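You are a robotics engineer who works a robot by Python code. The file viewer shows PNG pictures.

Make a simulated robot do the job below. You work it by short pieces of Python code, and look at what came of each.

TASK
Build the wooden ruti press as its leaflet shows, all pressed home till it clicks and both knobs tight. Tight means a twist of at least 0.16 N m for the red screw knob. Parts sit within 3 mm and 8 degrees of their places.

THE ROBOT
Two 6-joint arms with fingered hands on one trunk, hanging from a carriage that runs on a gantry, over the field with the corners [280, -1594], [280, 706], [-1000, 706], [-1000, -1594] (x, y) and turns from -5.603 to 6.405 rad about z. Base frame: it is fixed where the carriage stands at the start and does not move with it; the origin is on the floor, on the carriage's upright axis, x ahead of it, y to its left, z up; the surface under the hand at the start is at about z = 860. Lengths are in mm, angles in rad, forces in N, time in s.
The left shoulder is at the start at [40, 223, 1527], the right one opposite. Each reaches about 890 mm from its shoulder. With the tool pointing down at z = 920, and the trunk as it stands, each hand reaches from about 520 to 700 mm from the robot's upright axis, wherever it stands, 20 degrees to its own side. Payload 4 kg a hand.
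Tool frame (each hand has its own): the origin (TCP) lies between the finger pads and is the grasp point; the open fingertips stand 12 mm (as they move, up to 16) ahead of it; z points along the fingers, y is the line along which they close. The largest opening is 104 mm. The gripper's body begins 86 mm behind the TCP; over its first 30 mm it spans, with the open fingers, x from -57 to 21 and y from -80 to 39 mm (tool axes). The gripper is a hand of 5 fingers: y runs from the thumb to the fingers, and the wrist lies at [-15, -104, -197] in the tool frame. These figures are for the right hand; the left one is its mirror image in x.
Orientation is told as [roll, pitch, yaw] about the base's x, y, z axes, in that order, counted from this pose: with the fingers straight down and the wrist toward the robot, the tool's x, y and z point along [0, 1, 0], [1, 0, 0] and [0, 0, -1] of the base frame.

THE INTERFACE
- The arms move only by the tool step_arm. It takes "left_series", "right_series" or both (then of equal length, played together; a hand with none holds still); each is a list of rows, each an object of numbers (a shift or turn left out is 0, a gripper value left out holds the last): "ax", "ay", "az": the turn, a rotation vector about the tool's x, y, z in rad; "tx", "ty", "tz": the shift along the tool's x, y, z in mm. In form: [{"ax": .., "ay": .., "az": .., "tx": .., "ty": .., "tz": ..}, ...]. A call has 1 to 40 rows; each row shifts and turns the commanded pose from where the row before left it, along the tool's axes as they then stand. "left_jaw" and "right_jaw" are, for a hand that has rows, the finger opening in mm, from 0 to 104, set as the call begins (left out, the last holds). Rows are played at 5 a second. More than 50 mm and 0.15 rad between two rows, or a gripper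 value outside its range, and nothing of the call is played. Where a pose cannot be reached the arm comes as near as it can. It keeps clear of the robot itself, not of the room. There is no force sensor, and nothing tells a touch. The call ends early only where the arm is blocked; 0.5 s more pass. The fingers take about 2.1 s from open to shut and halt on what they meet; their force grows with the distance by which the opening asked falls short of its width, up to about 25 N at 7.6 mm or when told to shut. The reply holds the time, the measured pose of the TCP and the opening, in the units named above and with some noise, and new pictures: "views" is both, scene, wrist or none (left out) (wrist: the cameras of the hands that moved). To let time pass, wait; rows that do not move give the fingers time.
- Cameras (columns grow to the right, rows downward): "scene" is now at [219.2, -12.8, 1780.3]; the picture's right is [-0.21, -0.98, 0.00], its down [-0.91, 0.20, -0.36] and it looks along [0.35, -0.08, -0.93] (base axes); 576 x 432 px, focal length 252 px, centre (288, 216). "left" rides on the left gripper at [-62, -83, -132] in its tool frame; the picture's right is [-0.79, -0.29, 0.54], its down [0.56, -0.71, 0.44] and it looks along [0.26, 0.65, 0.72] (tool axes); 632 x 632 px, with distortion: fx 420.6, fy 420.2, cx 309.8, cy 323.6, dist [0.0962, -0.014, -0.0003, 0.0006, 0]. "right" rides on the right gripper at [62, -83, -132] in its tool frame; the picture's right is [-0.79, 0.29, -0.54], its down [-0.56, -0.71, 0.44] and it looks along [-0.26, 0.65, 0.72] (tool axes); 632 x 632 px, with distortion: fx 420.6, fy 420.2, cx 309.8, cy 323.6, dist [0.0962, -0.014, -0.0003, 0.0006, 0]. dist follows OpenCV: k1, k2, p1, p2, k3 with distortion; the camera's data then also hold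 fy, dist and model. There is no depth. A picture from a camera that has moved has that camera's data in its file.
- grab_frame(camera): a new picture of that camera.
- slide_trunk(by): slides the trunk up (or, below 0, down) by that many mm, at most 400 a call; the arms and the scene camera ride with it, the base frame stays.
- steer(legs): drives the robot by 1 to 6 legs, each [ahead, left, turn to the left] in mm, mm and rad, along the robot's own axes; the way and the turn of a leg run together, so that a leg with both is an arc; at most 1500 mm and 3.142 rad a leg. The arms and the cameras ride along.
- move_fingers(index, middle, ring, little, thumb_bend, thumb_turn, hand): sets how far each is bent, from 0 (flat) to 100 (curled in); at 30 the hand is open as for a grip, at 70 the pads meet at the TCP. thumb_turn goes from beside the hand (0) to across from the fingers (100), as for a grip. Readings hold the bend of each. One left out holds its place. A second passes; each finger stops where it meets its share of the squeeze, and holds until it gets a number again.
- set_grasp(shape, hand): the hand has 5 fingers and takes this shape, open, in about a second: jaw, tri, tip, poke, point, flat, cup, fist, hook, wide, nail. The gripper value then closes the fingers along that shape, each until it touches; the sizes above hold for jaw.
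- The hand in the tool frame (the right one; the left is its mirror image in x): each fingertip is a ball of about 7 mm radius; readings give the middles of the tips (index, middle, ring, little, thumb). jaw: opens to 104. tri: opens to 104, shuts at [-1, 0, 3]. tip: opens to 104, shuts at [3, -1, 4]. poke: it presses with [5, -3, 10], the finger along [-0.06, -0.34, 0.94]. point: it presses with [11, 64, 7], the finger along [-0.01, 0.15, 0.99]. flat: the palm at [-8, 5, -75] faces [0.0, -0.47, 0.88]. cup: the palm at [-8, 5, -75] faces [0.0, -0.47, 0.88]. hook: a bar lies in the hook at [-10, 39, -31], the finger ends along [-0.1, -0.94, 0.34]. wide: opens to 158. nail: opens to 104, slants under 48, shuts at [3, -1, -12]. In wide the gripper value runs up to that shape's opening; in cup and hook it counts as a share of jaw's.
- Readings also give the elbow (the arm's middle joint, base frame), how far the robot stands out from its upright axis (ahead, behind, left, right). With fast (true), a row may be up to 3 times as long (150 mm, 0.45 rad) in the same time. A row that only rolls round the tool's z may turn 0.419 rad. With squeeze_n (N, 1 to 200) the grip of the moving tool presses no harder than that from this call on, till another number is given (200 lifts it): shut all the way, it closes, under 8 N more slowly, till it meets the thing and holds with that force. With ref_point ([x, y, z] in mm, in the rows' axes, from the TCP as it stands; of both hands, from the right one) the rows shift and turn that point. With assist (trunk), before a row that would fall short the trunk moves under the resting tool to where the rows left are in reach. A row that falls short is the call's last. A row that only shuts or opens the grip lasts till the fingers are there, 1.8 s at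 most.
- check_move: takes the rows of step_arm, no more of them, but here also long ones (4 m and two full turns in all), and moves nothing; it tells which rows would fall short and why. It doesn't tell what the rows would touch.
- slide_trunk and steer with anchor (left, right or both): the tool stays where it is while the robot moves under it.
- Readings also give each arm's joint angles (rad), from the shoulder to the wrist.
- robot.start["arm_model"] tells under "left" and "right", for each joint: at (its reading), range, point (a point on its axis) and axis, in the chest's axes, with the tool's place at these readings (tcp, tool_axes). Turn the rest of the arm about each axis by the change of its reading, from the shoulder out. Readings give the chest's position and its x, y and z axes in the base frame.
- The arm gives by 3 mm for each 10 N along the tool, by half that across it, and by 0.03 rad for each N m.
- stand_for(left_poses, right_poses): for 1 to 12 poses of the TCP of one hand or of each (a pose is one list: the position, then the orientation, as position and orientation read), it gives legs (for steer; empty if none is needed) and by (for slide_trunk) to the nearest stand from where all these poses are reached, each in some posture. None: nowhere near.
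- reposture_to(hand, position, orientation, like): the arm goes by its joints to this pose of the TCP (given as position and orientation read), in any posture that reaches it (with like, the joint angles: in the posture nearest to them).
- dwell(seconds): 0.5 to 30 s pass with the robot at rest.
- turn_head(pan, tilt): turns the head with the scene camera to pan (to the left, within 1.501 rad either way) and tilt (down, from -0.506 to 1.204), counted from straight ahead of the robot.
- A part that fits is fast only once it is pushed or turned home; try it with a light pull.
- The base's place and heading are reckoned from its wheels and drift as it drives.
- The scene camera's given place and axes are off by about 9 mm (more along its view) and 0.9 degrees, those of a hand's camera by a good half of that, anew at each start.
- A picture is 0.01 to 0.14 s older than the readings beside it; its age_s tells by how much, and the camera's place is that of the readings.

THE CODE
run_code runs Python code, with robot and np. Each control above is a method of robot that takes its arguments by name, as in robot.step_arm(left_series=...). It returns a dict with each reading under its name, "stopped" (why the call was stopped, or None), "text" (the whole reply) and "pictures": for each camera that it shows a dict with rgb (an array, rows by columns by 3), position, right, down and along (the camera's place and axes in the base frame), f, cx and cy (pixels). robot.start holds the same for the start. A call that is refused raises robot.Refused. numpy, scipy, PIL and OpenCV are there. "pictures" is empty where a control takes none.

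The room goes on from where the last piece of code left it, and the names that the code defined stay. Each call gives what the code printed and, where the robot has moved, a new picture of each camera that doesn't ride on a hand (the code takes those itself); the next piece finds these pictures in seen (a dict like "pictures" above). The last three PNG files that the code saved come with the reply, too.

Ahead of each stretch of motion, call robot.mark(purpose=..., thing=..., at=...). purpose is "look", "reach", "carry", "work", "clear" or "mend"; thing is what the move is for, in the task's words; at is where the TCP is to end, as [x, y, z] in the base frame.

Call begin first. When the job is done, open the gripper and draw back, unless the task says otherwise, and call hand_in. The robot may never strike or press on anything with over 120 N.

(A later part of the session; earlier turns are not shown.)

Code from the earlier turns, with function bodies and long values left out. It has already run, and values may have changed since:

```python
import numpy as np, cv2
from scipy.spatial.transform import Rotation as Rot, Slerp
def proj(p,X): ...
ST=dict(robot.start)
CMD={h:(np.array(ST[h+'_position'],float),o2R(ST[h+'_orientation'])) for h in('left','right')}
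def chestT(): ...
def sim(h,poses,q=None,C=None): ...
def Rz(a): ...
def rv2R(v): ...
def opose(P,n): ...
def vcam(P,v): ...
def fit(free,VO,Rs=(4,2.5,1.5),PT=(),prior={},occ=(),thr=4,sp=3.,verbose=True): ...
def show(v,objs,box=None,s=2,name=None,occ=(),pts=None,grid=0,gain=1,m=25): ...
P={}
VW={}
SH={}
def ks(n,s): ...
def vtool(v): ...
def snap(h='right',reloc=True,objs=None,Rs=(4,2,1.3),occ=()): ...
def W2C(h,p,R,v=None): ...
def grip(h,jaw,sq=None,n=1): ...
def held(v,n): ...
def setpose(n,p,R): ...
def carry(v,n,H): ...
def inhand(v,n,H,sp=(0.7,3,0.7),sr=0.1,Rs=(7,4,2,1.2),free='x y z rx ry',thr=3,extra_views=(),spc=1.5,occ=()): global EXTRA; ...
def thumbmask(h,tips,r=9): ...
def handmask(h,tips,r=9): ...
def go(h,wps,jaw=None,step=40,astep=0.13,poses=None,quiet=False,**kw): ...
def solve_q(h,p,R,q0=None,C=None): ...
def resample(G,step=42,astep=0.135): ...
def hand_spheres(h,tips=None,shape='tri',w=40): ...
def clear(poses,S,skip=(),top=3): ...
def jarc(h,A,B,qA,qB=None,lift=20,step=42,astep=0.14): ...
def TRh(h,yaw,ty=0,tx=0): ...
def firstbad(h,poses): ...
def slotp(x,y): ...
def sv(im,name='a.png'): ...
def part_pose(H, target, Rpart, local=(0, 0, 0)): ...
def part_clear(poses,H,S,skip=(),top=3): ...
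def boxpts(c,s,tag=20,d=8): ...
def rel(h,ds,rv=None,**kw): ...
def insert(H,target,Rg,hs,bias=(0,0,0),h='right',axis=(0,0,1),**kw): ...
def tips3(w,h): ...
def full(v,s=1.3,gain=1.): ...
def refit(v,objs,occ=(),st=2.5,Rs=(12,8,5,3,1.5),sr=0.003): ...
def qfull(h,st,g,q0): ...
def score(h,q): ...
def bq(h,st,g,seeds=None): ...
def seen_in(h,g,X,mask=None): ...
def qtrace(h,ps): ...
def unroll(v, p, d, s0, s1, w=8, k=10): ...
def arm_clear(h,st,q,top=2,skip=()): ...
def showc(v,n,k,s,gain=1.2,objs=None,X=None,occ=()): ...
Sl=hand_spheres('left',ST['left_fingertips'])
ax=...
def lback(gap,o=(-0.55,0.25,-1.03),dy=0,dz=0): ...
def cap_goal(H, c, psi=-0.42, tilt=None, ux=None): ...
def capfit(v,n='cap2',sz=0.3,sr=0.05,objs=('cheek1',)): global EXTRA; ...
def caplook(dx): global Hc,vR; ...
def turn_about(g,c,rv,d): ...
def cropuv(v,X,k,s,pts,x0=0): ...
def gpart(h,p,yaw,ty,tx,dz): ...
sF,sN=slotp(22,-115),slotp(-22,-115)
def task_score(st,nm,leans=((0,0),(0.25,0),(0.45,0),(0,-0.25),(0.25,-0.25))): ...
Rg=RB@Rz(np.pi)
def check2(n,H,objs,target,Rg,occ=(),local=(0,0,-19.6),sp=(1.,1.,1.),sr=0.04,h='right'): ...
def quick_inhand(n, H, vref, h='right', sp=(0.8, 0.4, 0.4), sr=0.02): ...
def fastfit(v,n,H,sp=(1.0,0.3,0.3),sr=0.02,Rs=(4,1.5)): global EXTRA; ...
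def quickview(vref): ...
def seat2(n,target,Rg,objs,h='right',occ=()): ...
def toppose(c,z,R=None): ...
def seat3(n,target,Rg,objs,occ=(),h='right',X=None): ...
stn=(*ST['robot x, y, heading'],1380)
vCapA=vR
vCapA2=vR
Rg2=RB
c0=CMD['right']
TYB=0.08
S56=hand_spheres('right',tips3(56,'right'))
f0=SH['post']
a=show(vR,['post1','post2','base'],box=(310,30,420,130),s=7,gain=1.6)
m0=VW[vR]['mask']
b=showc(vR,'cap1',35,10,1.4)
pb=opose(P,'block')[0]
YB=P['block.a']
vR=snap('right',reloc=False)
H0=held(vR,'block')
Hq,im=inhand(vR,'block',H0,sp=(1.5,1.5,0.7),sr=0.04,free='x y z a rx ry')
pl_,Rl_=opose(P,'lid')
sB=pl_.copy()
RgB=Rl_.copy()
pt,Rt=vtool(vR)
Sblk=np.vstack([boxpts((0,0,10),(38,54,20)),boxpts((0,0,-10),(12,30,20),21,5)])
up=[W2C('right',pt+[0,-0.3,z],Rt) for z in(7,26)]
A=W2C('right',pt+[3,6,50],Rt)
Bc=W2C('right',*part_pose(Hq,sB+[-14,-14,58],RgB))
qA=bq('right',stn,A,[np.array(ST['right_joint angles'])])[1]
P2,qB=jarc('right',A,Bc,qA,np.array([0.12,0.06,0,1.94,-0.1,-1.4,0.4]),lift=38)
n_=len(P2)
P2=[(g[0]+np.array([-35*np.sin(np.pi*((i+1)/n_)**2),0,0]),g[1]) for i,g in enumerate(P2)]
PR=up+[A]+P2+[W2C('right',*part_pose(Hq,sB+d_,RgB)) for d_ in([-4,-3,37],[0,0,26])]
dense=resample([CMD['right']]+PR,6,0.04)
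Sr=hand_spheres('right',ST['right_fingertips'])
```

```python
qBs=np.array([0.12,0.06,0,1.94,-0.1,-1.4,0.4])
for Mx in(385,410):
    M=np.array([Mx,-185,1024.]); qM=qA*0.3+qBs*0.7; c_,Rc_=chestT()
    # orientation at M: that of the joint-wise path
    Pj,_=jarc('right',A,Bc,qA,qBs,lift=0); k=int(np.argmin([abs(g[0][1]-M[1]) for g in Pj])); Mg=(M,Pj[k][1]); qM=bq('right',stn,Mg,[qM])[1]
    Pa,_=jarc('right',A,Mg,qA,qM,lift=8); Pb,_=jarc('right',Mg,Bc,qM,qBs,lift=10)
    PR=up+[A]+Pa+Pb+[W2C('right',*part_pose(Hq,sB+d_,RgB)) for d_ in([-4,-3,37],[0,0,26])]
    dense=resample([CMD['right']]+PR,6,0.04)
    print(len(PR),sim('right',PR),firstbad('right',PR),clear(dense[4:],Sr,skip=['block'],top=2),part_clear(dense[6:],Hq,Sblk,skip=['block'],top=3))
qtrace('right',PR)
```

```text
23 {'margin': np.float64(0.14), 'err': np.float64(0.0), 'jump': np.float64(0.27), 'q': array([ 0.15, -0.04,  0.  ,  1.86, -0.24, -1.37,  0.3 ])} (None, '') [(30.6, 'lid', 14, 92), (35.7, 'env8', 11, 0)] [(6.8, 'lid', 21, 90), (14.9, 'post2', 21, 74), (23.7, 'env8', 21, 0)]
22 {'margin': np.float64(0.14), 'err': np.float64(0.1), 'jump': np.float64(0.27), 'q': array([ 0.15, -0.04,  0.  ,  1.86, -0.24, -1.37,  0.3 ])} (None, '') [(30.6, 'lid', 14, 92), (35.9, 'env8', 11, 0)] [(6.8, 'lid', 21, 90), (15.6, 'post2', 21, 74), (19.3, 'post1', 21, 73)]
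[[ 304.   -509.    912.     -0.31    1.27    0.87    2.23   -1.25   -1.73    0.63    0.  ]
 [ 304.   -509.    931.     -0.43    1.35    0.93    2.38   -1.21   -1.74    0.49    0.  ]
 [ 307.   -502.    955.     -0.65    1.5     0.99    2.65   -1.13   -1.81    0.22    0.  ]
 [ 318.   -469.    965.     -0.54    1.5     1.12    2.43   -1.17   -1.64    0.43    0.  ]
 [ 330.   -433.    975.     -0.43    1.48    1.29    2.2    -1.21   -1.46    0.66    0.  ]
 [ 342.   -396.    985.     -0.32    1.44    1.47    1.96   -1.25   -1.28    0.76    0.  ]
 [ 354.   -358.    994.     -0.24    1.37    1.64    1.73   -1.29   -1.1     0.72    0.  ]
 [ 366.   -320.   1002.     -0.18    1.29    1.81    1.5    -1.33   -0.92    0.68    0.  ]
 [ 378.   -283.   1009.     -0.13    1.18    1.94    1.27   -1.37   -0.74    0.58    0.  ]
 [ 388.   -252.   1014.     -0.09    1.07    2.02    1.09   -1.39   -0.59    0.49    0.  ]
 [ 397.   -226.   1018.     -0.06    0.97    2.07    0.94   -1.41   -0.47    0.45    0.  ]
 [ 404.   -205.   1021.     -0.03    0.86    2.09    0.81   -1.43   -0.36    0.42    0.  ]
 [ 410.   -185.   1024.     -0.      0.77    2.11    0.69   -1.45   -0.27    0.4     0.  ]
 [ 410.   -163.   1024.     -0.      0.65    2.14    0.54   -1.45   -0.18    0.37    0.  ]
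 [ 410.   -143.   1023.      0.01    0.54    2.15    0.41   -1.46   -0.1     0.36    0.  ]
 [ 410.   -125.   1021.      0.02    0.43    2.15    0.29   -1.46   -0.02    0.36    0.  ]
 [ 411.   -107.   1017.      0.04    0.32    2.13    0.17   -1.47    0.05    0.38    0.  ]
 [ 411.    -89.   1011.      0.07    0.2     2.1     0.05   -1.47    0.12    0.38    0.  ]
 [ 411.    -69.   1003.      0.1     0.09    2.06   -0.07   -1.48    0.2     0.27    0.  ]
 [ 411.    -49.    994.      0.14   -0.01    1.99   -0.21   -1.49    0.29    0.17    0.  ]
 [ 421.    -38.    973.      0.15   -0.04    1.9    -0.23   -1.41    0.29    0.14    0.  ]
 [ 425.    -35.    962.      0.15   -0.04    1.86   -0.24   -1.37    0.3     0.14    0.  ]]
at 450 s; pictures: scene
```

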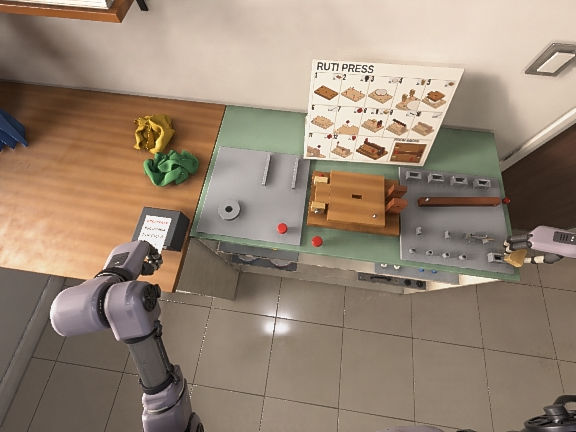

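```python
robot.mark(purpose='carry',thing='pressure block',at=[float(v) for v in part_pose(Hq,sB,RgB)[0]])
r=go('right',None,poses=PR)
OB3=['base','lid','cheek1','cheek2','post1','post2','cap2']
vR,Hq=check2('block',Hq,OB3,sB,RgB,sp=(1,1,0.6))
```

```text
right pos [423.7 -33.  960.4] ori [ 0.013 -0.017  0.024] d [-1.3  1.7 -1.8] da [ 0.004 -0.001  0.002] w 32.4 t 455.7 chest [-159.1, 58.4, 1379.4]
R185 tool [424.23 -34.74 960.29] true-cmd [-0.78 -0.04 -1.94] [ 0.0046 -0.0015 -0.0025] tips [[7.8, 21.9, 3.6], [-10.3, 23.1, 4.5], [-1.5, -25.8, 2.5]]
edges {'R185': (731, 0.25)} pts 
R185.t0=0.12(0.16)  R185.t1=0.02(0.17)  R185.t2=0.66(0.15)  R185.r0=0.0021(0.0007)  R185.r1=-0.0011(0.0010)  R185.r2=0.0024(0.0004)
R185 tool [424.62 -34.24 960.92] true-cmd [-0.38  0.45 -1.31] [ 0.0067 -0.0026 -0.0001] tips [[7.8, 21.9, 3.6], [-10.3, 23.1, 4.5], [-1.5, -25.8, 2.5]]
edges {'R185': (260, 0.16)} pts 
block.x=423.35(0.19)  block.y=-36.02(0.08)  block.z=943.92(0.30)  block.a=0.0469(0.0022)  block.rx=0.0210(0.0028)  block.ry=-0.1004(0.0040)
in hand [-2.01 -1.63 16.94] axis [-0.003 -0.082 -0.997] change [-0.12  0.83  0.9 ] [-5.5  0.6 -1.6]
error to goal: point [ 4.06 -0.81  5.13] rot [ 0.019 -0.101  0.033]
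at 456 s; pictures: scene, a.png
```

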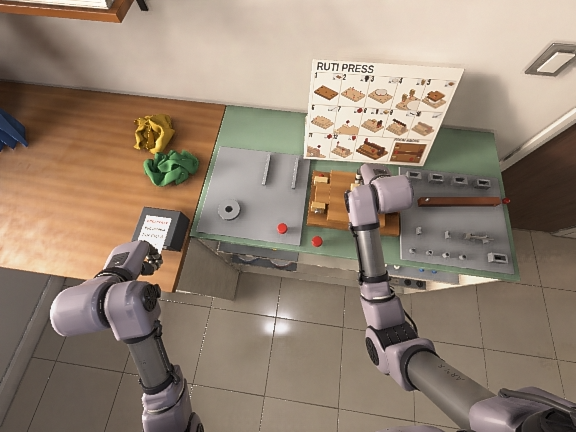

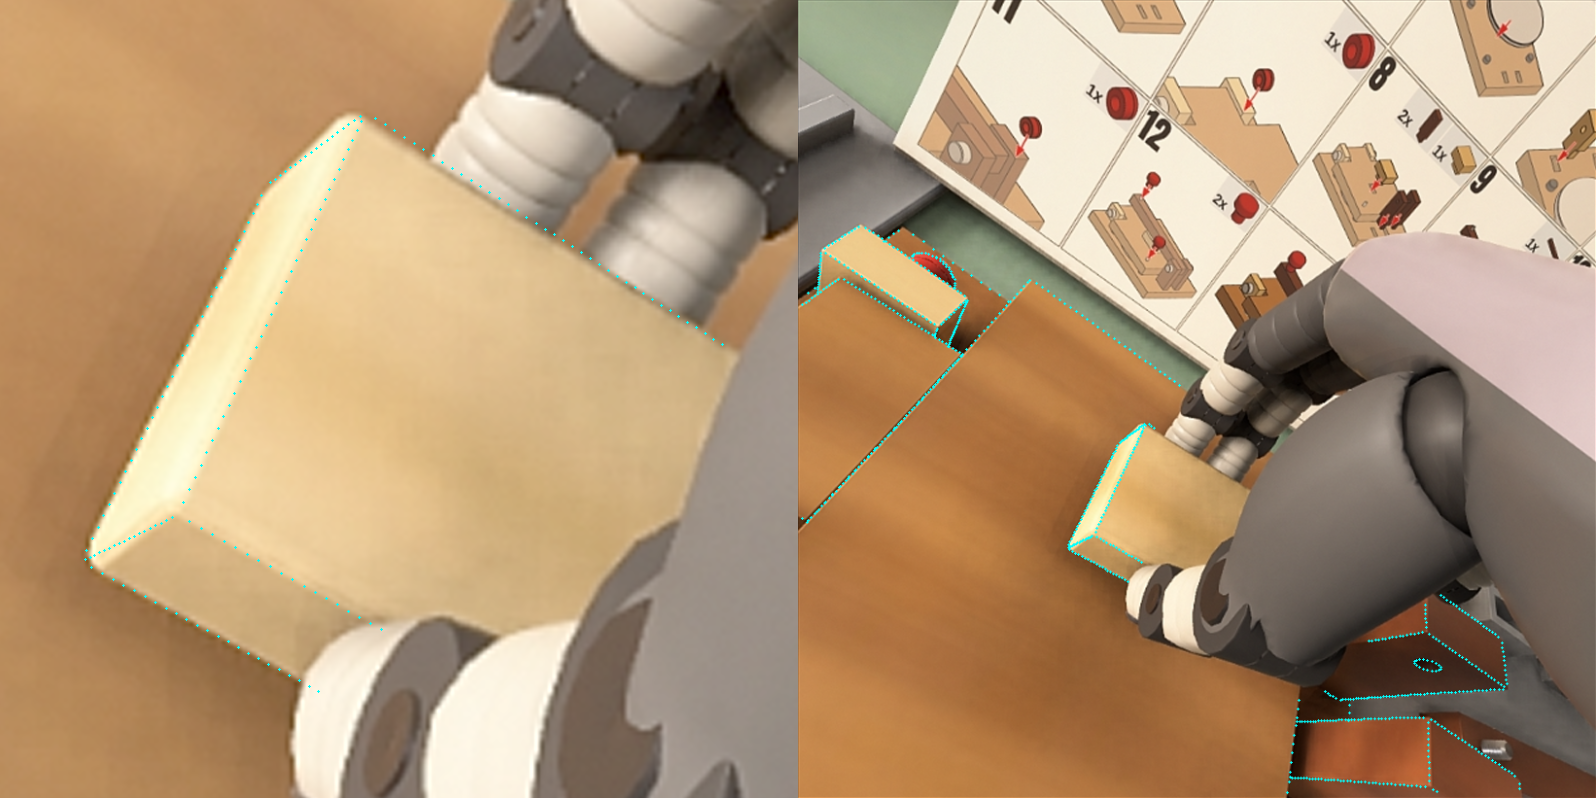

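```python
def edge_strips(v,p,R,w=38.06,l=53.84,h=20.0,name=None):
    E={'front-top':((-w/2,l/2-3,h),(0,-1,0),22),'left-top':((-w/2+3,l/2,h),(1,0,0),32),'front-bot':((-w/2,l/2-3,0),(0,-1,0),22),'left-bot':((-w/2+3,l/2,0),(1,0,0),32),'far-top':((w/2,l/2-3,h),(0,-1,0),32),'fl-vert':((-w/2,l/2,3),(0,0,1),14)}
    out={}
    for k,(a,d,L) in E.items():
        o,n=unroll(v,p+R@np.array(a,float),R@np.array(d,float),0,L,5,10); out[k]=(o.mean(1),n@R)
    return out
import matplotlib; matplotlib.use('Agg'); import matplotlib.pyplot as plt
Hup=H0 # upright at the moment of gripping
poses={'R183':(pb,Rz(YB))}
pt4,Rt4=vtool('R184'); poses['R184']=(pt4+Rt4@H0[0],Rt4@H0[1]); pt5,Rt5=vtool('R185'); poses['R185']=(pt5+Rt5@H0[0],Rt5@H0[1])
fig,ax=plt.subplots(2,3,figsize=(17,10)); ax=ax.ravel(); ts=np.arange(5,-5.01,-0.1)
for v_,(p,R) in poses.items():
    for i,(k,(pr,n)) in enumerate(edge_strips(v_,p,R).items()):
        ax[i].plot(ts,pr[:,2]*0.5+pr[:,1]*0.5,label=v_+str(n.round(2))); ax[i].set_title(k); ax[i].grid(True); ax[i].legend(); ax[i].set_xticks(range(-5,6))
plt.tight_layout(); plt.savefig('a.png',dpi=90); plt.close()
```

```text
Traceback (most recent call last):
  File "code316", line 8, in <module>
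    import matplotlib; matplotlib.use('Agg'); import matplotlib.pyplot as plt
    ^^^^^^^^^^^^^^^^^
ModuleNotFoundError: No module named 'matplotlib'
at 456 s; pictures: none, as the robot has not moved
```

```python
def strips(v,p,R,w=38.06,l=53.84,h=20.0):
    E={'front-top':((-w/2,l/2-3,h),(0,-1,0)),'left-top':((-w/2+6,l/2,h),(1,0,0)),'front-bot':((-w/2,l/2-3,0),(0,-1,0)),'left-bot':((-w/2+6,l/2,0),(1,0,0)),'far-top':((w/2,l/2-3,h),(0,-1,0)),'fl-vert':((-w/2,l/2,3),(0,0,1))}
    row=[]
    for k,(a,d) in E.items():
        o,n=unroll(v,p+R@np.array(a,float),R@np.array(d,float),0,14,5,20); g=o.mean(1,keepdims=True).mean(2); lo,hi=g.min(),g.max()
        im=np.clip((o.mean(2)-lo)/(hi-lo)*200+30,0,255).astype(np.uint8); im=np.dstack([im]*3).copy()
        for t in range(-4,5): im[100-20*t,:(280 if t==0 else 14):3]=(0,255,255)
        pr=((g[:,0]-lo)/(hi-lo)*120+150).astype(int); im[np.arange(len(pr)),pr]=(255,0,0)
        cv2.putText(im,v+' '+k,(16,14),0,0.45,(255,0,255),1); cv2.putText(im,str((n@R).round(2)),(16,194),0,0.4,(255,0,255),1); row.append(im)
    return np.hstack(row)
poses={'R183':(pb,Rz(YB))}
pt4,Rt4=vtool('R184'); poses['R184']=(pt4+Rt4@H0[0],Rt4@H0[1]); pt5,Rt5=vtool('R185'); poses['R185']=(pt5+Rt5@H0[0],Rt5@H0[1])
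sv(np.vstack([strips(v_,*g) for v_,g in poses.items()]))
```

```text
at 456 s; pictures: a.png
```

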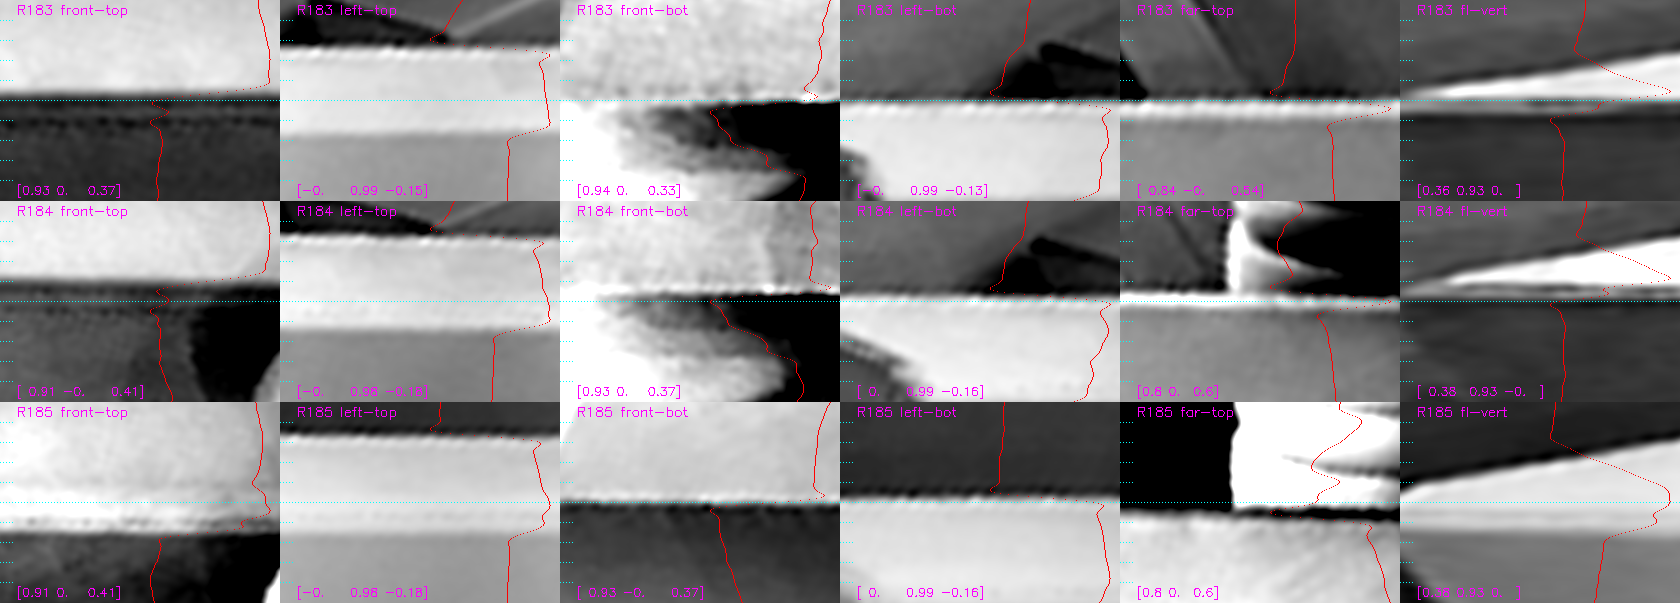

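```python
Hq=(H0[0]+H0[1]@np.array([0.15,-0.1,-1.1]),H0[1]@rv2R(np.array([0.006,-0.013,-0.018])))
carry(vR,'block',Hq); p,R=opose(P,'block'); print('error now',(p+R@[0,0,-19.6]-sB).round(2),Rot.from_matrix(R@RgB.T).as_rotvec().round(3))
r=insert(Hq,sB,RgB,[22.5,21.2,21.2])
vR=snap('right',reloc=False); carry(vR,'block',Hq); refit(vR,OB3,occ=['block'],st=2,Rs=(5,3,1.3)); carry(vR,'block',Hq); p,R=opose(P,'block'); print('error now',(p+R@[0,0,-19.6]-sB).round(2),Rot.from_matrix(R@RgB.T).as_rotvec().round(3)); s1=strips(vR,p,R)
r=insert(Hq,sB,RgB,[20.4,19.2,17.5,15.5,14.5])
vR=snap('right',reloc=False); carry(vR,'block',Hq); refit(vR,OB3,occ=['block'],st=2,Rs=(5,3,1.3)); carry(vR,'block',Hq); p,R=opose(P,'block'); print('error now',(p+R@[0,0,-19.6]-sB).round(2),Rot.from_matrix(R@RgB.T).as_rotvec().round(3))
sv(np.vstack([s1,strips(vR,p,R)]))
```

```text
error now [ 2.6  -3.09  4.68] [-0.06  -0.041 -0.005]
right pos [422.1 -32.2 958.1] ori [0.069 0.026 0.023] d [-1.8  1.6 -1.1] da [-0.001  0.003 -0.004] w 32.4 t 459.4 chest [-159.0, 58.4, 1379.4]
R186 tool [423.78 -35.37 957.53] true-cmd [-0.11 -1.55 -1.71] [-0.0022  0.0025 -0.0064] tips [[7.8, 21.9, 3.6], [-10.3, 23.1, 4.5], [-1.5, -25.8, 2.5]]
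edges {'R186': (760, 0.27)} pts 
R186.t0=-0.35(0.16)  R186.t1=1.47(0.18)  R186.t2=0.53(0.13)  R186.r0=0.0014(0.0007)  R186.r1=-0.0014(0.0009)  R186.r2=0.0012(0.0004)
R186 tool [423.68 -33.61 958.11] true-cmd [-0.21  0.22 -1.14] [-0.0008  0.0011 -0.0052] tips [[7.8, 21.9, 3.6], [-10.3, 23.1, 4.5], [-1.5, -25.8, 2.5]]
error now [ 0.03 -0.51  1.79] [-0.008  0.004 -0.005]
right pos [424.  -32.2 953.7] ori [0.079 0.016 0.032] d [0.3 1.4 1.3] da [ 0.002 -0.003  0.   ] w 32.8 t 462.3 chest [-158.9, 58.4, 1379.5]
R187 tool [424.5  -34.49 955.69] true-cmd [ 0.79 -0.9   3.31] [ 0.0012 -0.0036 -0.0021] tips [[7.8, 21.9, 3.6], [-10.9, 23.1, 2.6], [0.0, -25.6, 3.0]]
edges {'R187': (762, 0.25)} pts 
R187.t0=-0.22(0.15)  R187.t1=1.25(0.17)  R187.t2=-0.38(0.12)  R187.r0=0.0018(0.0007)  R187.r1=-0.0010(0.0009)  R187.r2=0.0005(0.0004)
R187 tool [424.45 -32.95 955.3 ] true-cmd [0.73 0.64 2.93] [ 0.003  -0.0047 -0.0016] tips [[7.8, 21.9, 3.6], [-10.9, 23.1, 2.6], [0.0, -25.6, 3.0]]
error now [ 1.16  0.55 -1.05] [ 0.004 -0.006  0.004]
at 463 s; pictures: scene, a.png
```

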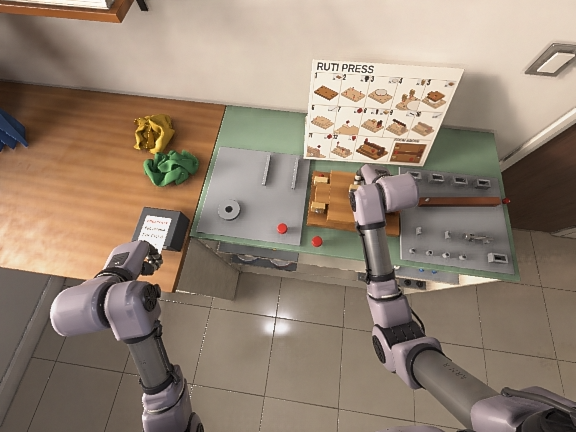

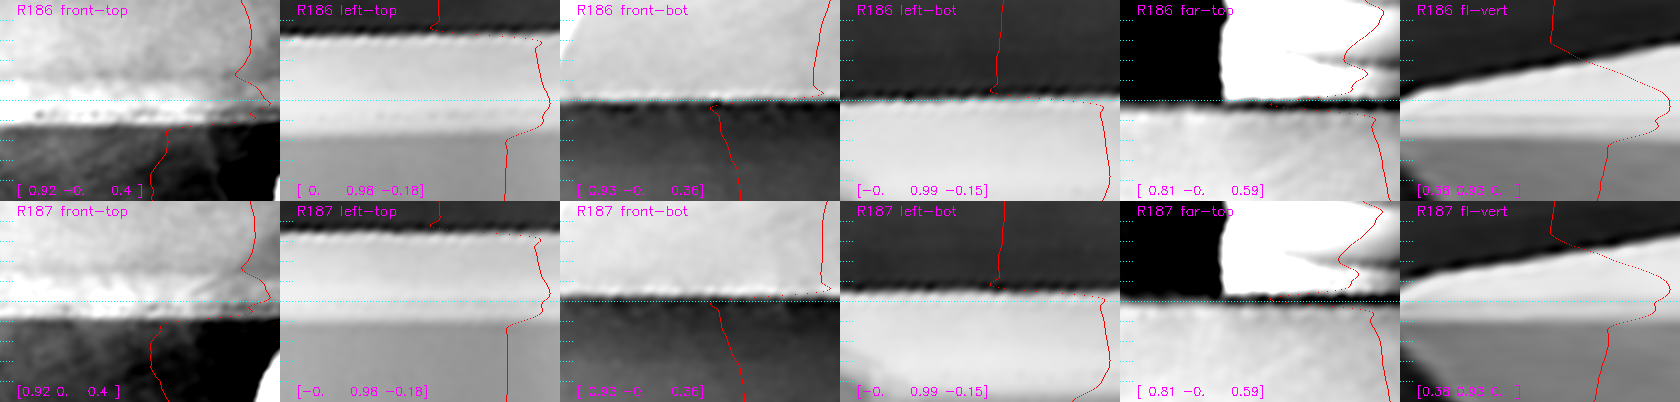

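```python
r=rel('right',[(0,0,2.5),(0,0,4.6)])
vL=snap('left',reloc=False); print(proj(vcam(P,vL),[sB+[0,0,5]]))
vR=snap('right',reloc=False); carry(vR,'block',Hq); refit(vR,OB3,occ=['block'],st=2,Rs=(5,3,1.3)); carry(vR,'block',Hq); p,R=opose(P,'block'); print('error now',(p+R@[0,0,-19.6]-sB).round(2),Rot.from_matrix(R@RgB.T).as_rotvec().round(3))
sv(strips(vR,p,R),'b.png'); sv(full(vL,1.5))
```

```text
right pos [422.6 -33.4 955.9] ori [0.077 0.017 0.031] d [-1.1  0.2 -1.1] da [-0.    -0.002 -0.001] w 31.9 t 466.0 chest [-159.0, 58.5, 1379.4]
L188 tool [ 125.93  467.13 1011.36] true-cmd [ 1.33  0.93 -0.14] [0.0012 0.0002 0.0006] tips [[-6.0, 5.2, 4.3], [9.4, -0.7, 2.7], [-0.2, -1.8, 2.1]]
[[-10000. -10000.]]
R189 tool [424.13 -33.65 956.15] true-cmd [ 0.41 -0.06 -0.82] [-0.0003 -0.0011 -0.0027] tips [[7.8, 21.9, 3.6], [-10.2, 23.1, 4.5], [-2.1, -26.0, 2.8]]
edges {'R189': (763, 0.24)} pts 
R189.t0=-0.19(0.16)  R189.t1=0.10(0.18)  R189.t2=0.59(0.13)  R189.r0=0.0029(0.0007)  R189.r1=-0.0008(0.0009)  R189.r2=0.0014(0.0004)
R189 tool [424.11 -33.04 956.66] true-cmd [ 0.39  0.55 -0.31] [ 0.0027 -0.0019 -0.0014] tips [[7.8, 21.9, 3.6], [-10.2, 23.1, 4.5], [-2.1, -26.0, 2.8]]
error now [0.72 0.45 0.32] [ 0.003 -0.003  0.004]
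at 467 s; pictures: scene, b.png, a.png
```

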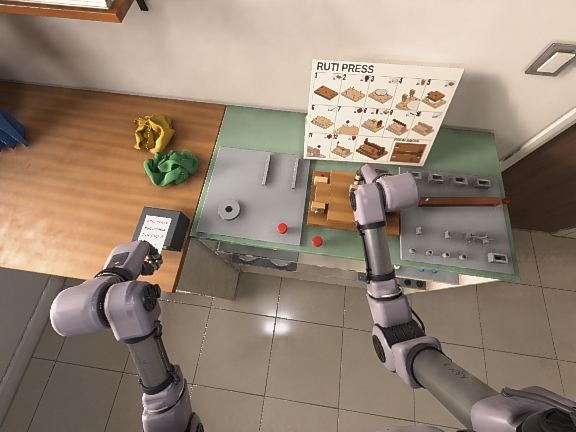

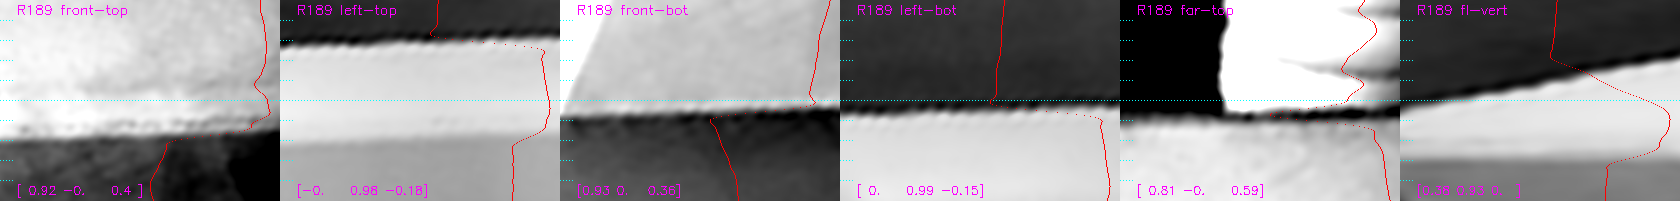

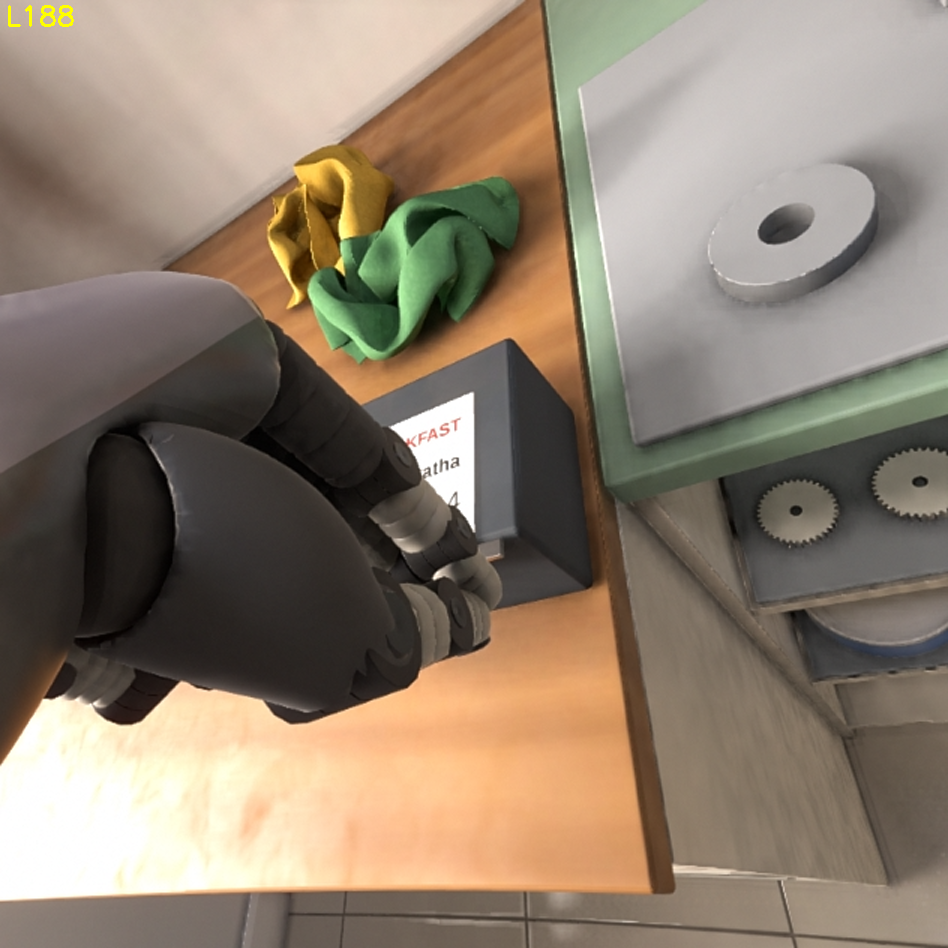

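```python
X=[sB+[0,0,3],sB+[-60,-55,5],slotp(-45,115)+[0,0,30]]; Lmask=handmask('left',ST['left_fingertips']); qL=np.array(ST['left_joint angles']); out=[]
for p in[(300,200,970),(330,160,975),(280,130,970),(260,230,980),(350,220,970)]:
    for yaw in(-0.9,-0.6,-0.3,0):
        for ty in(0,0.4):
            for tx in(-0.2,-0.5):
                g=(np.array(p,float),TRh('left',yaw,ty,tx)); u,pc,z=seen_in('left',g,X)
                if (z<0).any() or u.min()<25 or u.max()>607: continue
                if Lmask[u[:1,1].astype(int),u[:1,0].astype(int)].any(): continue
                sc=score('left',qfull('left',stn,g,qL)); d_=pc-X[0]
                if sc>0.1: print(p,yaw,ty,tx,round(sc,2),u.round().astype(int).tolist(),'dist',round(np.linalg.norm(d_)),'el',round(np.degrees(np.arctan2(d_[2],np.hypot(*d_[:2])))),'az',round(np.degrees(np.arctan2(d_[1],-d_[0]))),clear(g,Sl,top=1))
```

```text
at 467 s; pictures: none, as the robot has not moved
```

```python
res=[]
for p in[(300,200,970),(330,160,975),(260,230,980),(350,260,970),(250,300,980),(330,330,980)]:
    for yaw in(-1.0,-0.7,-0.4,-0.1):
        for ty in(-0.3,0,0.4,0.8):
            for tx in(-0.2,-0.5,-0.8):
                g=(np.array(p,float),TRh('left',yaw,ty,tx)); u,pc,z=seen_in('left',g,X[:2])
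                if (z<0).any() or u[:1].min()<25 or u[:1].max()>607: continue
                if Lmask[u[:1,1].astype(int),u[:1,0].astype(int)].any(): continue
                sc=score('left',qfull('left',stn,g,qL)); d_=pc-X[0]
                res.append((round(float(sc),2),p,yaw,ty,tx,u.round().astype(int).tolist(),'dist',round(np.linalg.norm(d_)),'el',round(np.degrees(np.arctan2(d_[2],np.hypot(*d_[:2])))),'az',round(np.degrees(np.arctan2(d_[1],-d_[0])))))
res.sort(key=lambda r:-r[0]); print(len(res))
for r_ in res[:25]: print(r_)
```

```text
198
(0.39, (330, 330, 980), -1.0, 0.4, -0.8, [[479, 324], [553, 306]], 'dist', 526, 'el', 12, 'az', 66)
(0.37, (330, 330, 980), -1.0, 0.8, -0.8, [[457, 364], [527, 374]], 'dist', 533, 'el', 14, 'az', 68)
(0.36, (250, 300, 980), -1.0, -0.3, -0.8, [[422, 301], [465, 245]], 'dist', 532, 'el', 8, 'az', 54)
(0.36, (250, 300, 980), -1.0, 0, -0.8, [[418, 317], [474, 276]], 'dist', 535, 'el', 10, 'az', 55)
(0.36, (250, 300, 980), -1.0, 0.4, -0.8, [[405, 335], [471, 319]], 'dist', 539, 'el', 12, 'az', 56)
(0.36, (250, 300, 980), -1.0, 0.8, -0.8, [[386, 346], [451, 355]], 'dist', 542, 'el', 13, 'az', 59)
(0.36, (250, 300, 980), -0.7, 0.8, -0.8, [[481, 371], [564, 389]], 'dist', 530, 'el', 14, 'az', 54)
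(0.35, (330, 330, 980), -1.0, 0, -0.8, [[483, 278], [548, 232]], 'dist', 520, 'el', 10, 'az', 64)
(0.35, (330, 330, 980), -0.7, 0.8, -0.5, [[499, 313], [579, 325]], 'dist', 522, 'el', 17, 'az', 68)
(0.34, (250, 300, 980), -0.7, 0.4, -0.8, [[505, 321], [595, 306]], 'dist', 521, 'el', 12, 'az', 52)
(0.34, (330, 330, 980), -1.0, 0.4, -0.5, [[423, 247], [489, 224]], 'dist', 524, 'el', 17, 'az', 68)
(0.33, (330, 330, 980), -1.0, -0.3, -0.8, [[473, 244], [522, 181]], 'dist', 516, 'el', 8, 'az', 63)
(0.33, (330, 330, 980), -0.7, 0.8, -0.8, [[569, 400], [674, 423]], 'dist', 515, 'el', 14, 'az', 64)
(0.32, (250, 300, 980), -0.7, 0.8, -0.5, [[424, 292], [494, 302]], 'dist', 531, 'el', 17, 'az', 58)
(0.31, (330, 330, 980), -0.7, 0.8, -0.2, [[442, 235], [510, 241]], 'dist', 519, 'el', 20, 'az', 72)
(0.3, (250, 300, 980), -0.7, 0, -0.8, [[507, 265], [586, 214]], 'dist', 514, 'el', 10, 'az', 50)
(0.3, (330, 330, 980), -0.7, 0.4, -0.8, [[603, 313], [722, 294]], 'dist', 503, 'el', 13, 'az', 61)
(0.29, (330, 330, 980), -0.4, 0.8, -0.2, [[546, 273], [636, 291]], 'dist', 508, 'el', 21, 'az', 68)
(0.28, (250, 300, 980), -0.4, 0.8, -0.5, [[526, 322], [618, 343]], 'dist', 518, 'el', 17, 'az', 54)
(0.28, (250, 300, 980), -0.4, 0.8, -0.8, [[602, 411], [729, 448]], 'dist', 509, 'el', 14, 'az', 50)
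(0.28, (330, 330, 980), -0.7, 0, -0.8, [[596, 218], [705, 150]], 'dist', 492, 'el', 11, 'az', 59)
(0.27, (350, 260, 970), -1.0, 0.8, -0.8, [[448, 369], [529, 381]], 'dist', 461, 'el', 14, 'az', 68)
(0.27, (250, 300, 980), -0.7, -0.3, -0.8, [[491, 224], [553, 152]], 'dist', 510, 'el', 8, 'az', 49)
(0.26, (250, 300, 980), -1.0, 0.4, -0.5, [[352, 261], [414, 240]], 'dist', 533, 'el', 17, 'az', 58)
(0.26, (250, 300, 980), -1.0, 0.8, -0.5, [[334, 273], [395, 277]], 'dist', 536, 'el', 17, 'az', 63)
at 467 s; pictures: none, as the robot has not moved
```

```python
res=[]
for p in[(300,200,965),(330,160,965),(280,150,965),(380,170,965),(240,170,960),(330,110,965),(230,110,960)]:
    for yaw in(-1.3,-1.0,-0.7):
        for ty in(0,0.4,0.8):
            for tx in(-0.5,-0.8,-1.1):
                g=(np.array(p,float),TRh('left',yaw,ty,tx)); u,pc,z=seen_in('left',g,X[:2])
                if (z<0).any() or u[:1].min()<25 or u[:1].max()>607: continue
                if Lmask[u[:1,1].astype(int),u[:1,0].astype(int)].any(): continue
                sc=score('left',qfull('left',stn,g,np.array([0.2,0.1,0,1.5,1.0,-1.3,-1.2]))); d_=pc-X[0]
                if sc>0.06: res.append((round(np.linalg.norm(d_)),round(float(sc),2),p,yaw,ty,tx,u.round().astype(int).tolist(),'el',round(np.degrees(np.arctan2(d_[2],np.hypot(*d_[:2])))),'az',round(np.degrees(np.arctan2(d_[1],-d_[0])))))
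res.sort(key=lambda r:r[0]); print(len(res))
for r_ in res[:22]: print(r_)
```

```text
24
(351, 0.09, (380, 170, 965), -1.0, 0, -1.1, [[512, 377], [617, 315]], 'el', 5, 'az', 60)
(354, 0.09, (380, 170, 965), -1.0, 0.4, -1.1, [[507, 424], [637, 408]], 'el', 9, 'az', 59)
(359, 0.08, (380, 170, 965), -1.0, 0.8, -1.1, [[482, 463], [611, 498]], 'el', 12, 'az', 61)
(368, 0.11, (380, 170, 965), -1.0, 0.8, -0.8, [[434, 389], [535, 404]], 'el', 17, 'az', 66)
(370, 0.15, (380, 170, 965), -1.0, 0.8, -0.5, [[391, 325], [478, 329]], 'el', 22, 'az', 72)
(372, 0.12, (380, 170, 965), -1.3, 0, -0.8, [[397, 349], [464, 294]], 'el', 12, 'az', 67)
(381, 0.13, (330, 160, 965), -1.3, 0, -1.1, [[389, 445], [464, 395]], 'el', 4, 'az', 60)
(384, 0.13, (330, 160, 965), -1.3, 0.4, -1.1, [[364, 434], [453, 417]], 'el', 8, 'az', 59)
(386, 0.13, (330, 160, 965), -1.3, 0.8, -1.1, [[346, 416], [433, 432]], 'el', 12, 'az', 61)
(402, 0.06, (300, 200, 965), -0.7, 0, -1.1, [[536, 358], [643, 298]], 'el', 4, 'az', 46)
(405, 0.06, (300, 200, 965), -0.7, 0.4, -1.1, [[537, 412], [671, 400]], 'el', 8, 'az', 46)
(421, 0.13, (300, 200, 965), -1.0, 0, -1.1, [[454, 402], [533, 354]], 'el', 4, 'az', 52)
(424, 0.13, (300, 200, 965), -1.0, 0.4, -1.1, [[440, 418], [536, 405]], 'el', 7, 'az', 52)
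(425, 0.09, (300, 200, 965), -1.0, 0.8, -0.5, [[329, 291], [405, 294]], 'el', 19, 'az', 62)
(426, 0.12, (300, 200, 965), -1.0, 0.8, -1.1, [[421, 427], [515, 450]], 'el', 10, 'az', 53)
(427, 0.06, (300, 200, 965), -1.0, 0.4, -0.8, [[392, 346], [475, 326]], 'el', 13, 'az', 55)
(430, 0.09, (300, 200, 965), -1.0, 0.8, -0.8, [[375, 355], [457, 367]], 'el', 15, 'az', 58)
(431, 0.19, (300, 200, 965), -1.3, 0, -1.1, [[382, 444], [448, 400]], 'el', 4, 'az', 59)
(433, 0.19, (300, 200, 965), -1.3, 0.4, -1.1, [[357, 428], [435, 412]], 'el', 7, 'az', 59)
(435, 0.18, (300, 200, 965), -1.3, 0.8, -1.1, [[341, 404], [419, 418]], 'el', 10, 'az', 60)
(439, 0.1, (240, 170, 960), -1.0, 0, -1.1, [[391, 431], [463, 386]], 'el', 3, 'az', 44)
(441, 0.11, (240, 170, 960), -1.3, 0, -1.1, [[320, 475], [388, 430]], 'el', 3, 'az', 50)
at 467 s; pictures: none, as the robot has not moved
```

```python
from scipy.optimize import least_squares
from scipy.ndimage import gaussian_filter1d
BW,BL,BH=38.06,53.84,20.0
BE=[('ft',(-BW/2,y,BH),(0,-1,0),-1.15,+1) for y in(24,17,10)]+[('fb',(-BW/2,y,0),(0,-1,0),0,+1) for y in(24,18,12)]+[('lt',(x,BL/2,BH),(1,0,0),-1.65,+1) for x in(-15,-7,1,8)]+[('lb',(x,BL/2,0),(1,0,0),0.1,-1) for x in(-15,-7,1,8)]+[('rt',(BW/2,y,BH),(0,-1,0),0.1,0) for y in(25,21)]
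def bmeas(v,p,R,W=1.0):
    o=[]
    for k,a,d,t0,sg in BE:
        im,n=unroll(v,p+R@np.array(a,float),R@np.array(d,float),0,6 if k!='rt' else 4,4,20); g=im[...,1:].mean((1,2)); dg=-gaussian_filter1d(g,2.5,order=1); ts=4-np.arange(len(g))/20
        if k=='rt': s=np.abs(dg)
        else: s=dg*sg
        m=np.abs(ts-t0)<W; i=np.where(m)[0][np.argmax(s[m])]; o.append((ts[i]-t0,n@R,np.array(a)+np.array(d)*3,s[i]))
    return o
def bfit(v,p,R,zc=None,it=3,pr=False):
    for k in range(it):
        o=bmeas(v,p,R,1.2 if k==0 else 0.7)
        A_=np.array([np.r_[n,np.cross(a,n)] for _,n,a,_ in o]); b=np.array([m[0] for m in o]); w=np.array([0.1 if e[0] in('fb','lb') else 0.15 for e in BE])
        Pz=np.zeros((1,6)); Pz[0,2]=1
        x=np.linalg.lstsq(np.vstack([A_/w[:,None],Pz/0.3]),np.r_[b/w,0],rcond=None)[0]; p=p+R@x[:3]; R=R@rv2R(x[3:])
    if pr: print(np.round([m[0] for m in bmeas(v,p,R,0.7)],2))
    return p,R
print('reference',np.round([m[0] for m in bmeas('R183',pb,Rz(YB),0.6)],2))
for v_ in('R185','R186','R187','R189'):
    pt,Rt=vtool(v_); p,R=pt+Rt@Hq[0],Rt@Hq[1]
    if v_=='R187': p=p+[0,0,0.7]
    p,R=bfit(v_,p,R,pr=True); print(v_,'tenon error',(p+R@[0,0,-19.6]-sB).round(2),'rot',Rot.from_matrix(R@RgB.T).as_rotvec().round(3))
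```

```text
reference [ 0.25  0.35  0.4  -0.45 -0.15 -0.2  -0.05  0.05  0.15  0.15 -0.25 -0.15 -0.15 -0.15 -0.15 -0.15]
[-0.2  -0.25  0.55  0.1   0.   -0.05 -0.05 -0.    0.05 -0.05  0.    0.05  0.   -0.05  0.2  -0.35]
R185 tenon error [ 2.82 -3.33  4.18] rot [-0.068 -0.028  0.013]
[-0.2  -0.3   0.55  0.1   0.   -0.05 -0.05 -0.    0.05 -0.1   0.05  0.05  0.   -0.05 -0.05 -0.2 ]
R186 tenon error [ 0.28 -0.81  0.81] rot [-0.015  0.02   0.013]
[-0.2  -0.25  0.5   0.1   0.05 -0.05 -0.   -0.   -0.   -0.1   0.05  0.    0.    0.   -0.05 -0.15]
R187 tenon error [ 1.16  0.37 -1.51] rot [-0.016  0.013  0.003]
[-0.2  -0.3   0.5   0.1   0.05 -0.05 -0.05  0.05 -0.05 -0.1   0.05  0.    0.   -0.05 -0.05 -0.15]
R189 tenon error [ 0.81 -0.74 -0.74] rot [-0.02   0.014  0.04 ]
at 467 s; pictures: none, as the robot has not moved
```

```python
Bl=(np.array([378,172,968.]),TRh('left',-1.0,0.75,-0.52)); qB=qfull('left',stn,Bl,np.array([0.2,0.1,0,1.5,1.0,-1.3,-1.2]))
PL,qB=jarc('left',CMD['left'],Bl,qL,qB,lift=15); dense=resample([CMD['left']]+PL,8,0.04)
print(len(PL),sim('left',PL),firstbad('left',PL),clear(dense,Sl,skip=['block'],top=3),arm_clear('left',stn,qB))
robot.mark(purpose='look',thing="pressure block's tenon at the lid's slot",at=[float(v) for v in Bl[0]])
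r=go('left',None,poses=PL)
vL=snap('left',reloc=False); setpose('block',p,R); refit(vL,['base','lid','cheek1','cheek2','post1','post2'],occ=['block','pinL','cap2'],st=2,Rs=(7,4,2.5,1.3))
vR=snap('right',reloc=False); refit(vR,OB3,occ=['block'],st=2,Rs=(5,3,1.3))
sv(np.hstack([showc(vL,'block',45,9,1.4,X=sB+[0,0,15]),showc(vL,'block',45,9,1.4,X=sB+[0,0,15],objs=['knob1'])])); sv(show(vL,['base','lid','cheek1','cheek2','post1','post2'],s=1.6,occ=['block']),'b.png')
```

```text
12 {'margin': np.float64(0.01), 'err': np.float64(0.0), 'jump': np.float64(0.31), 'q': array([ 0.75, -0.2 ,  0.  ,  0.75,  1.13, -1.48, -0.81])} (None, '') [(71.6, 'cheek2', 10, 50), (79.2, 'knob2', 14, 44), (81.5, 'lid', 10, 50)] ([(125.6, 'env19', 31, 0), (197.3, 'knob2', 31, 0)], array([  62.,  308., 1154.]))
left pos [375.9 170.4 967. ] ori [-0.825 -0.375 -0.631] d [-2.1 -1.6 -1. ] da [-0.005  0.    -0.005] w 0.0 t 472.4 chest [-159.2, 58.5, 1379.4]
L190 tool [378.79 170.94 967.36] true-cmd [ 0.79 -1.06 -0.64] [-0.0015 -0.0012 -0.0011] tips [[-6.0, 5.2, 4.3], [9.4, -0.7, 2.7], [-0.2, -1.8, 2.1]]
edges {'L190': (941, 0.31)} pts 
L190.t0=-0.36(0.20)  L190.t1=1.44(0.13)  L190.t2=-0.84(0.27)  L190.r0=-0.0035(0.0007)  L190.r1=0.0013(0.0009)  L190.r2=0.0001(0.0004)
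L190 tool [378.33 172.08 966.83] true-cmd [ 0.33  0.08 -1.17] [-0.0049  0.0001 -0.001 ] tips [[-6.0, 5.2, 4.3], [9.4, -0.7, 2.7], [-0.2, -1.8, 2.1]]
R191 tool [424.14 -33.77 956.07] true-cmd [ 0.42 -0.18 -0.91] [-0.0004 -0.0012 -0.0028] tips [[7.8, 21.9, 3.6], [-10.2, 23.1, 4.5], [0.3, -26.0, 3.0]]
edges {'R191': (764, 0.26)} pts 
R191.t0=-0.33(0.16)  R191.t1=0.22(0.18)  R191.t2=0.52(0.12)  R191.r0=0.0027(0.0007)  R191.r1=-0.0014(0.0009)  R191.r2=0.0014(0.0004)
R191 tool [424.06 -33.08 956.57] true-cmd [ 0.35  0.51 -0.4 ] [ 0.0023 -0.0026 -0.0014] tips [[7.8, 21.9, 3.6], [-10.2, 23.1, 4.5], [0.3, -26.0, 3.0]]
at 474 s; pictures: scene, a.png, b.png
```

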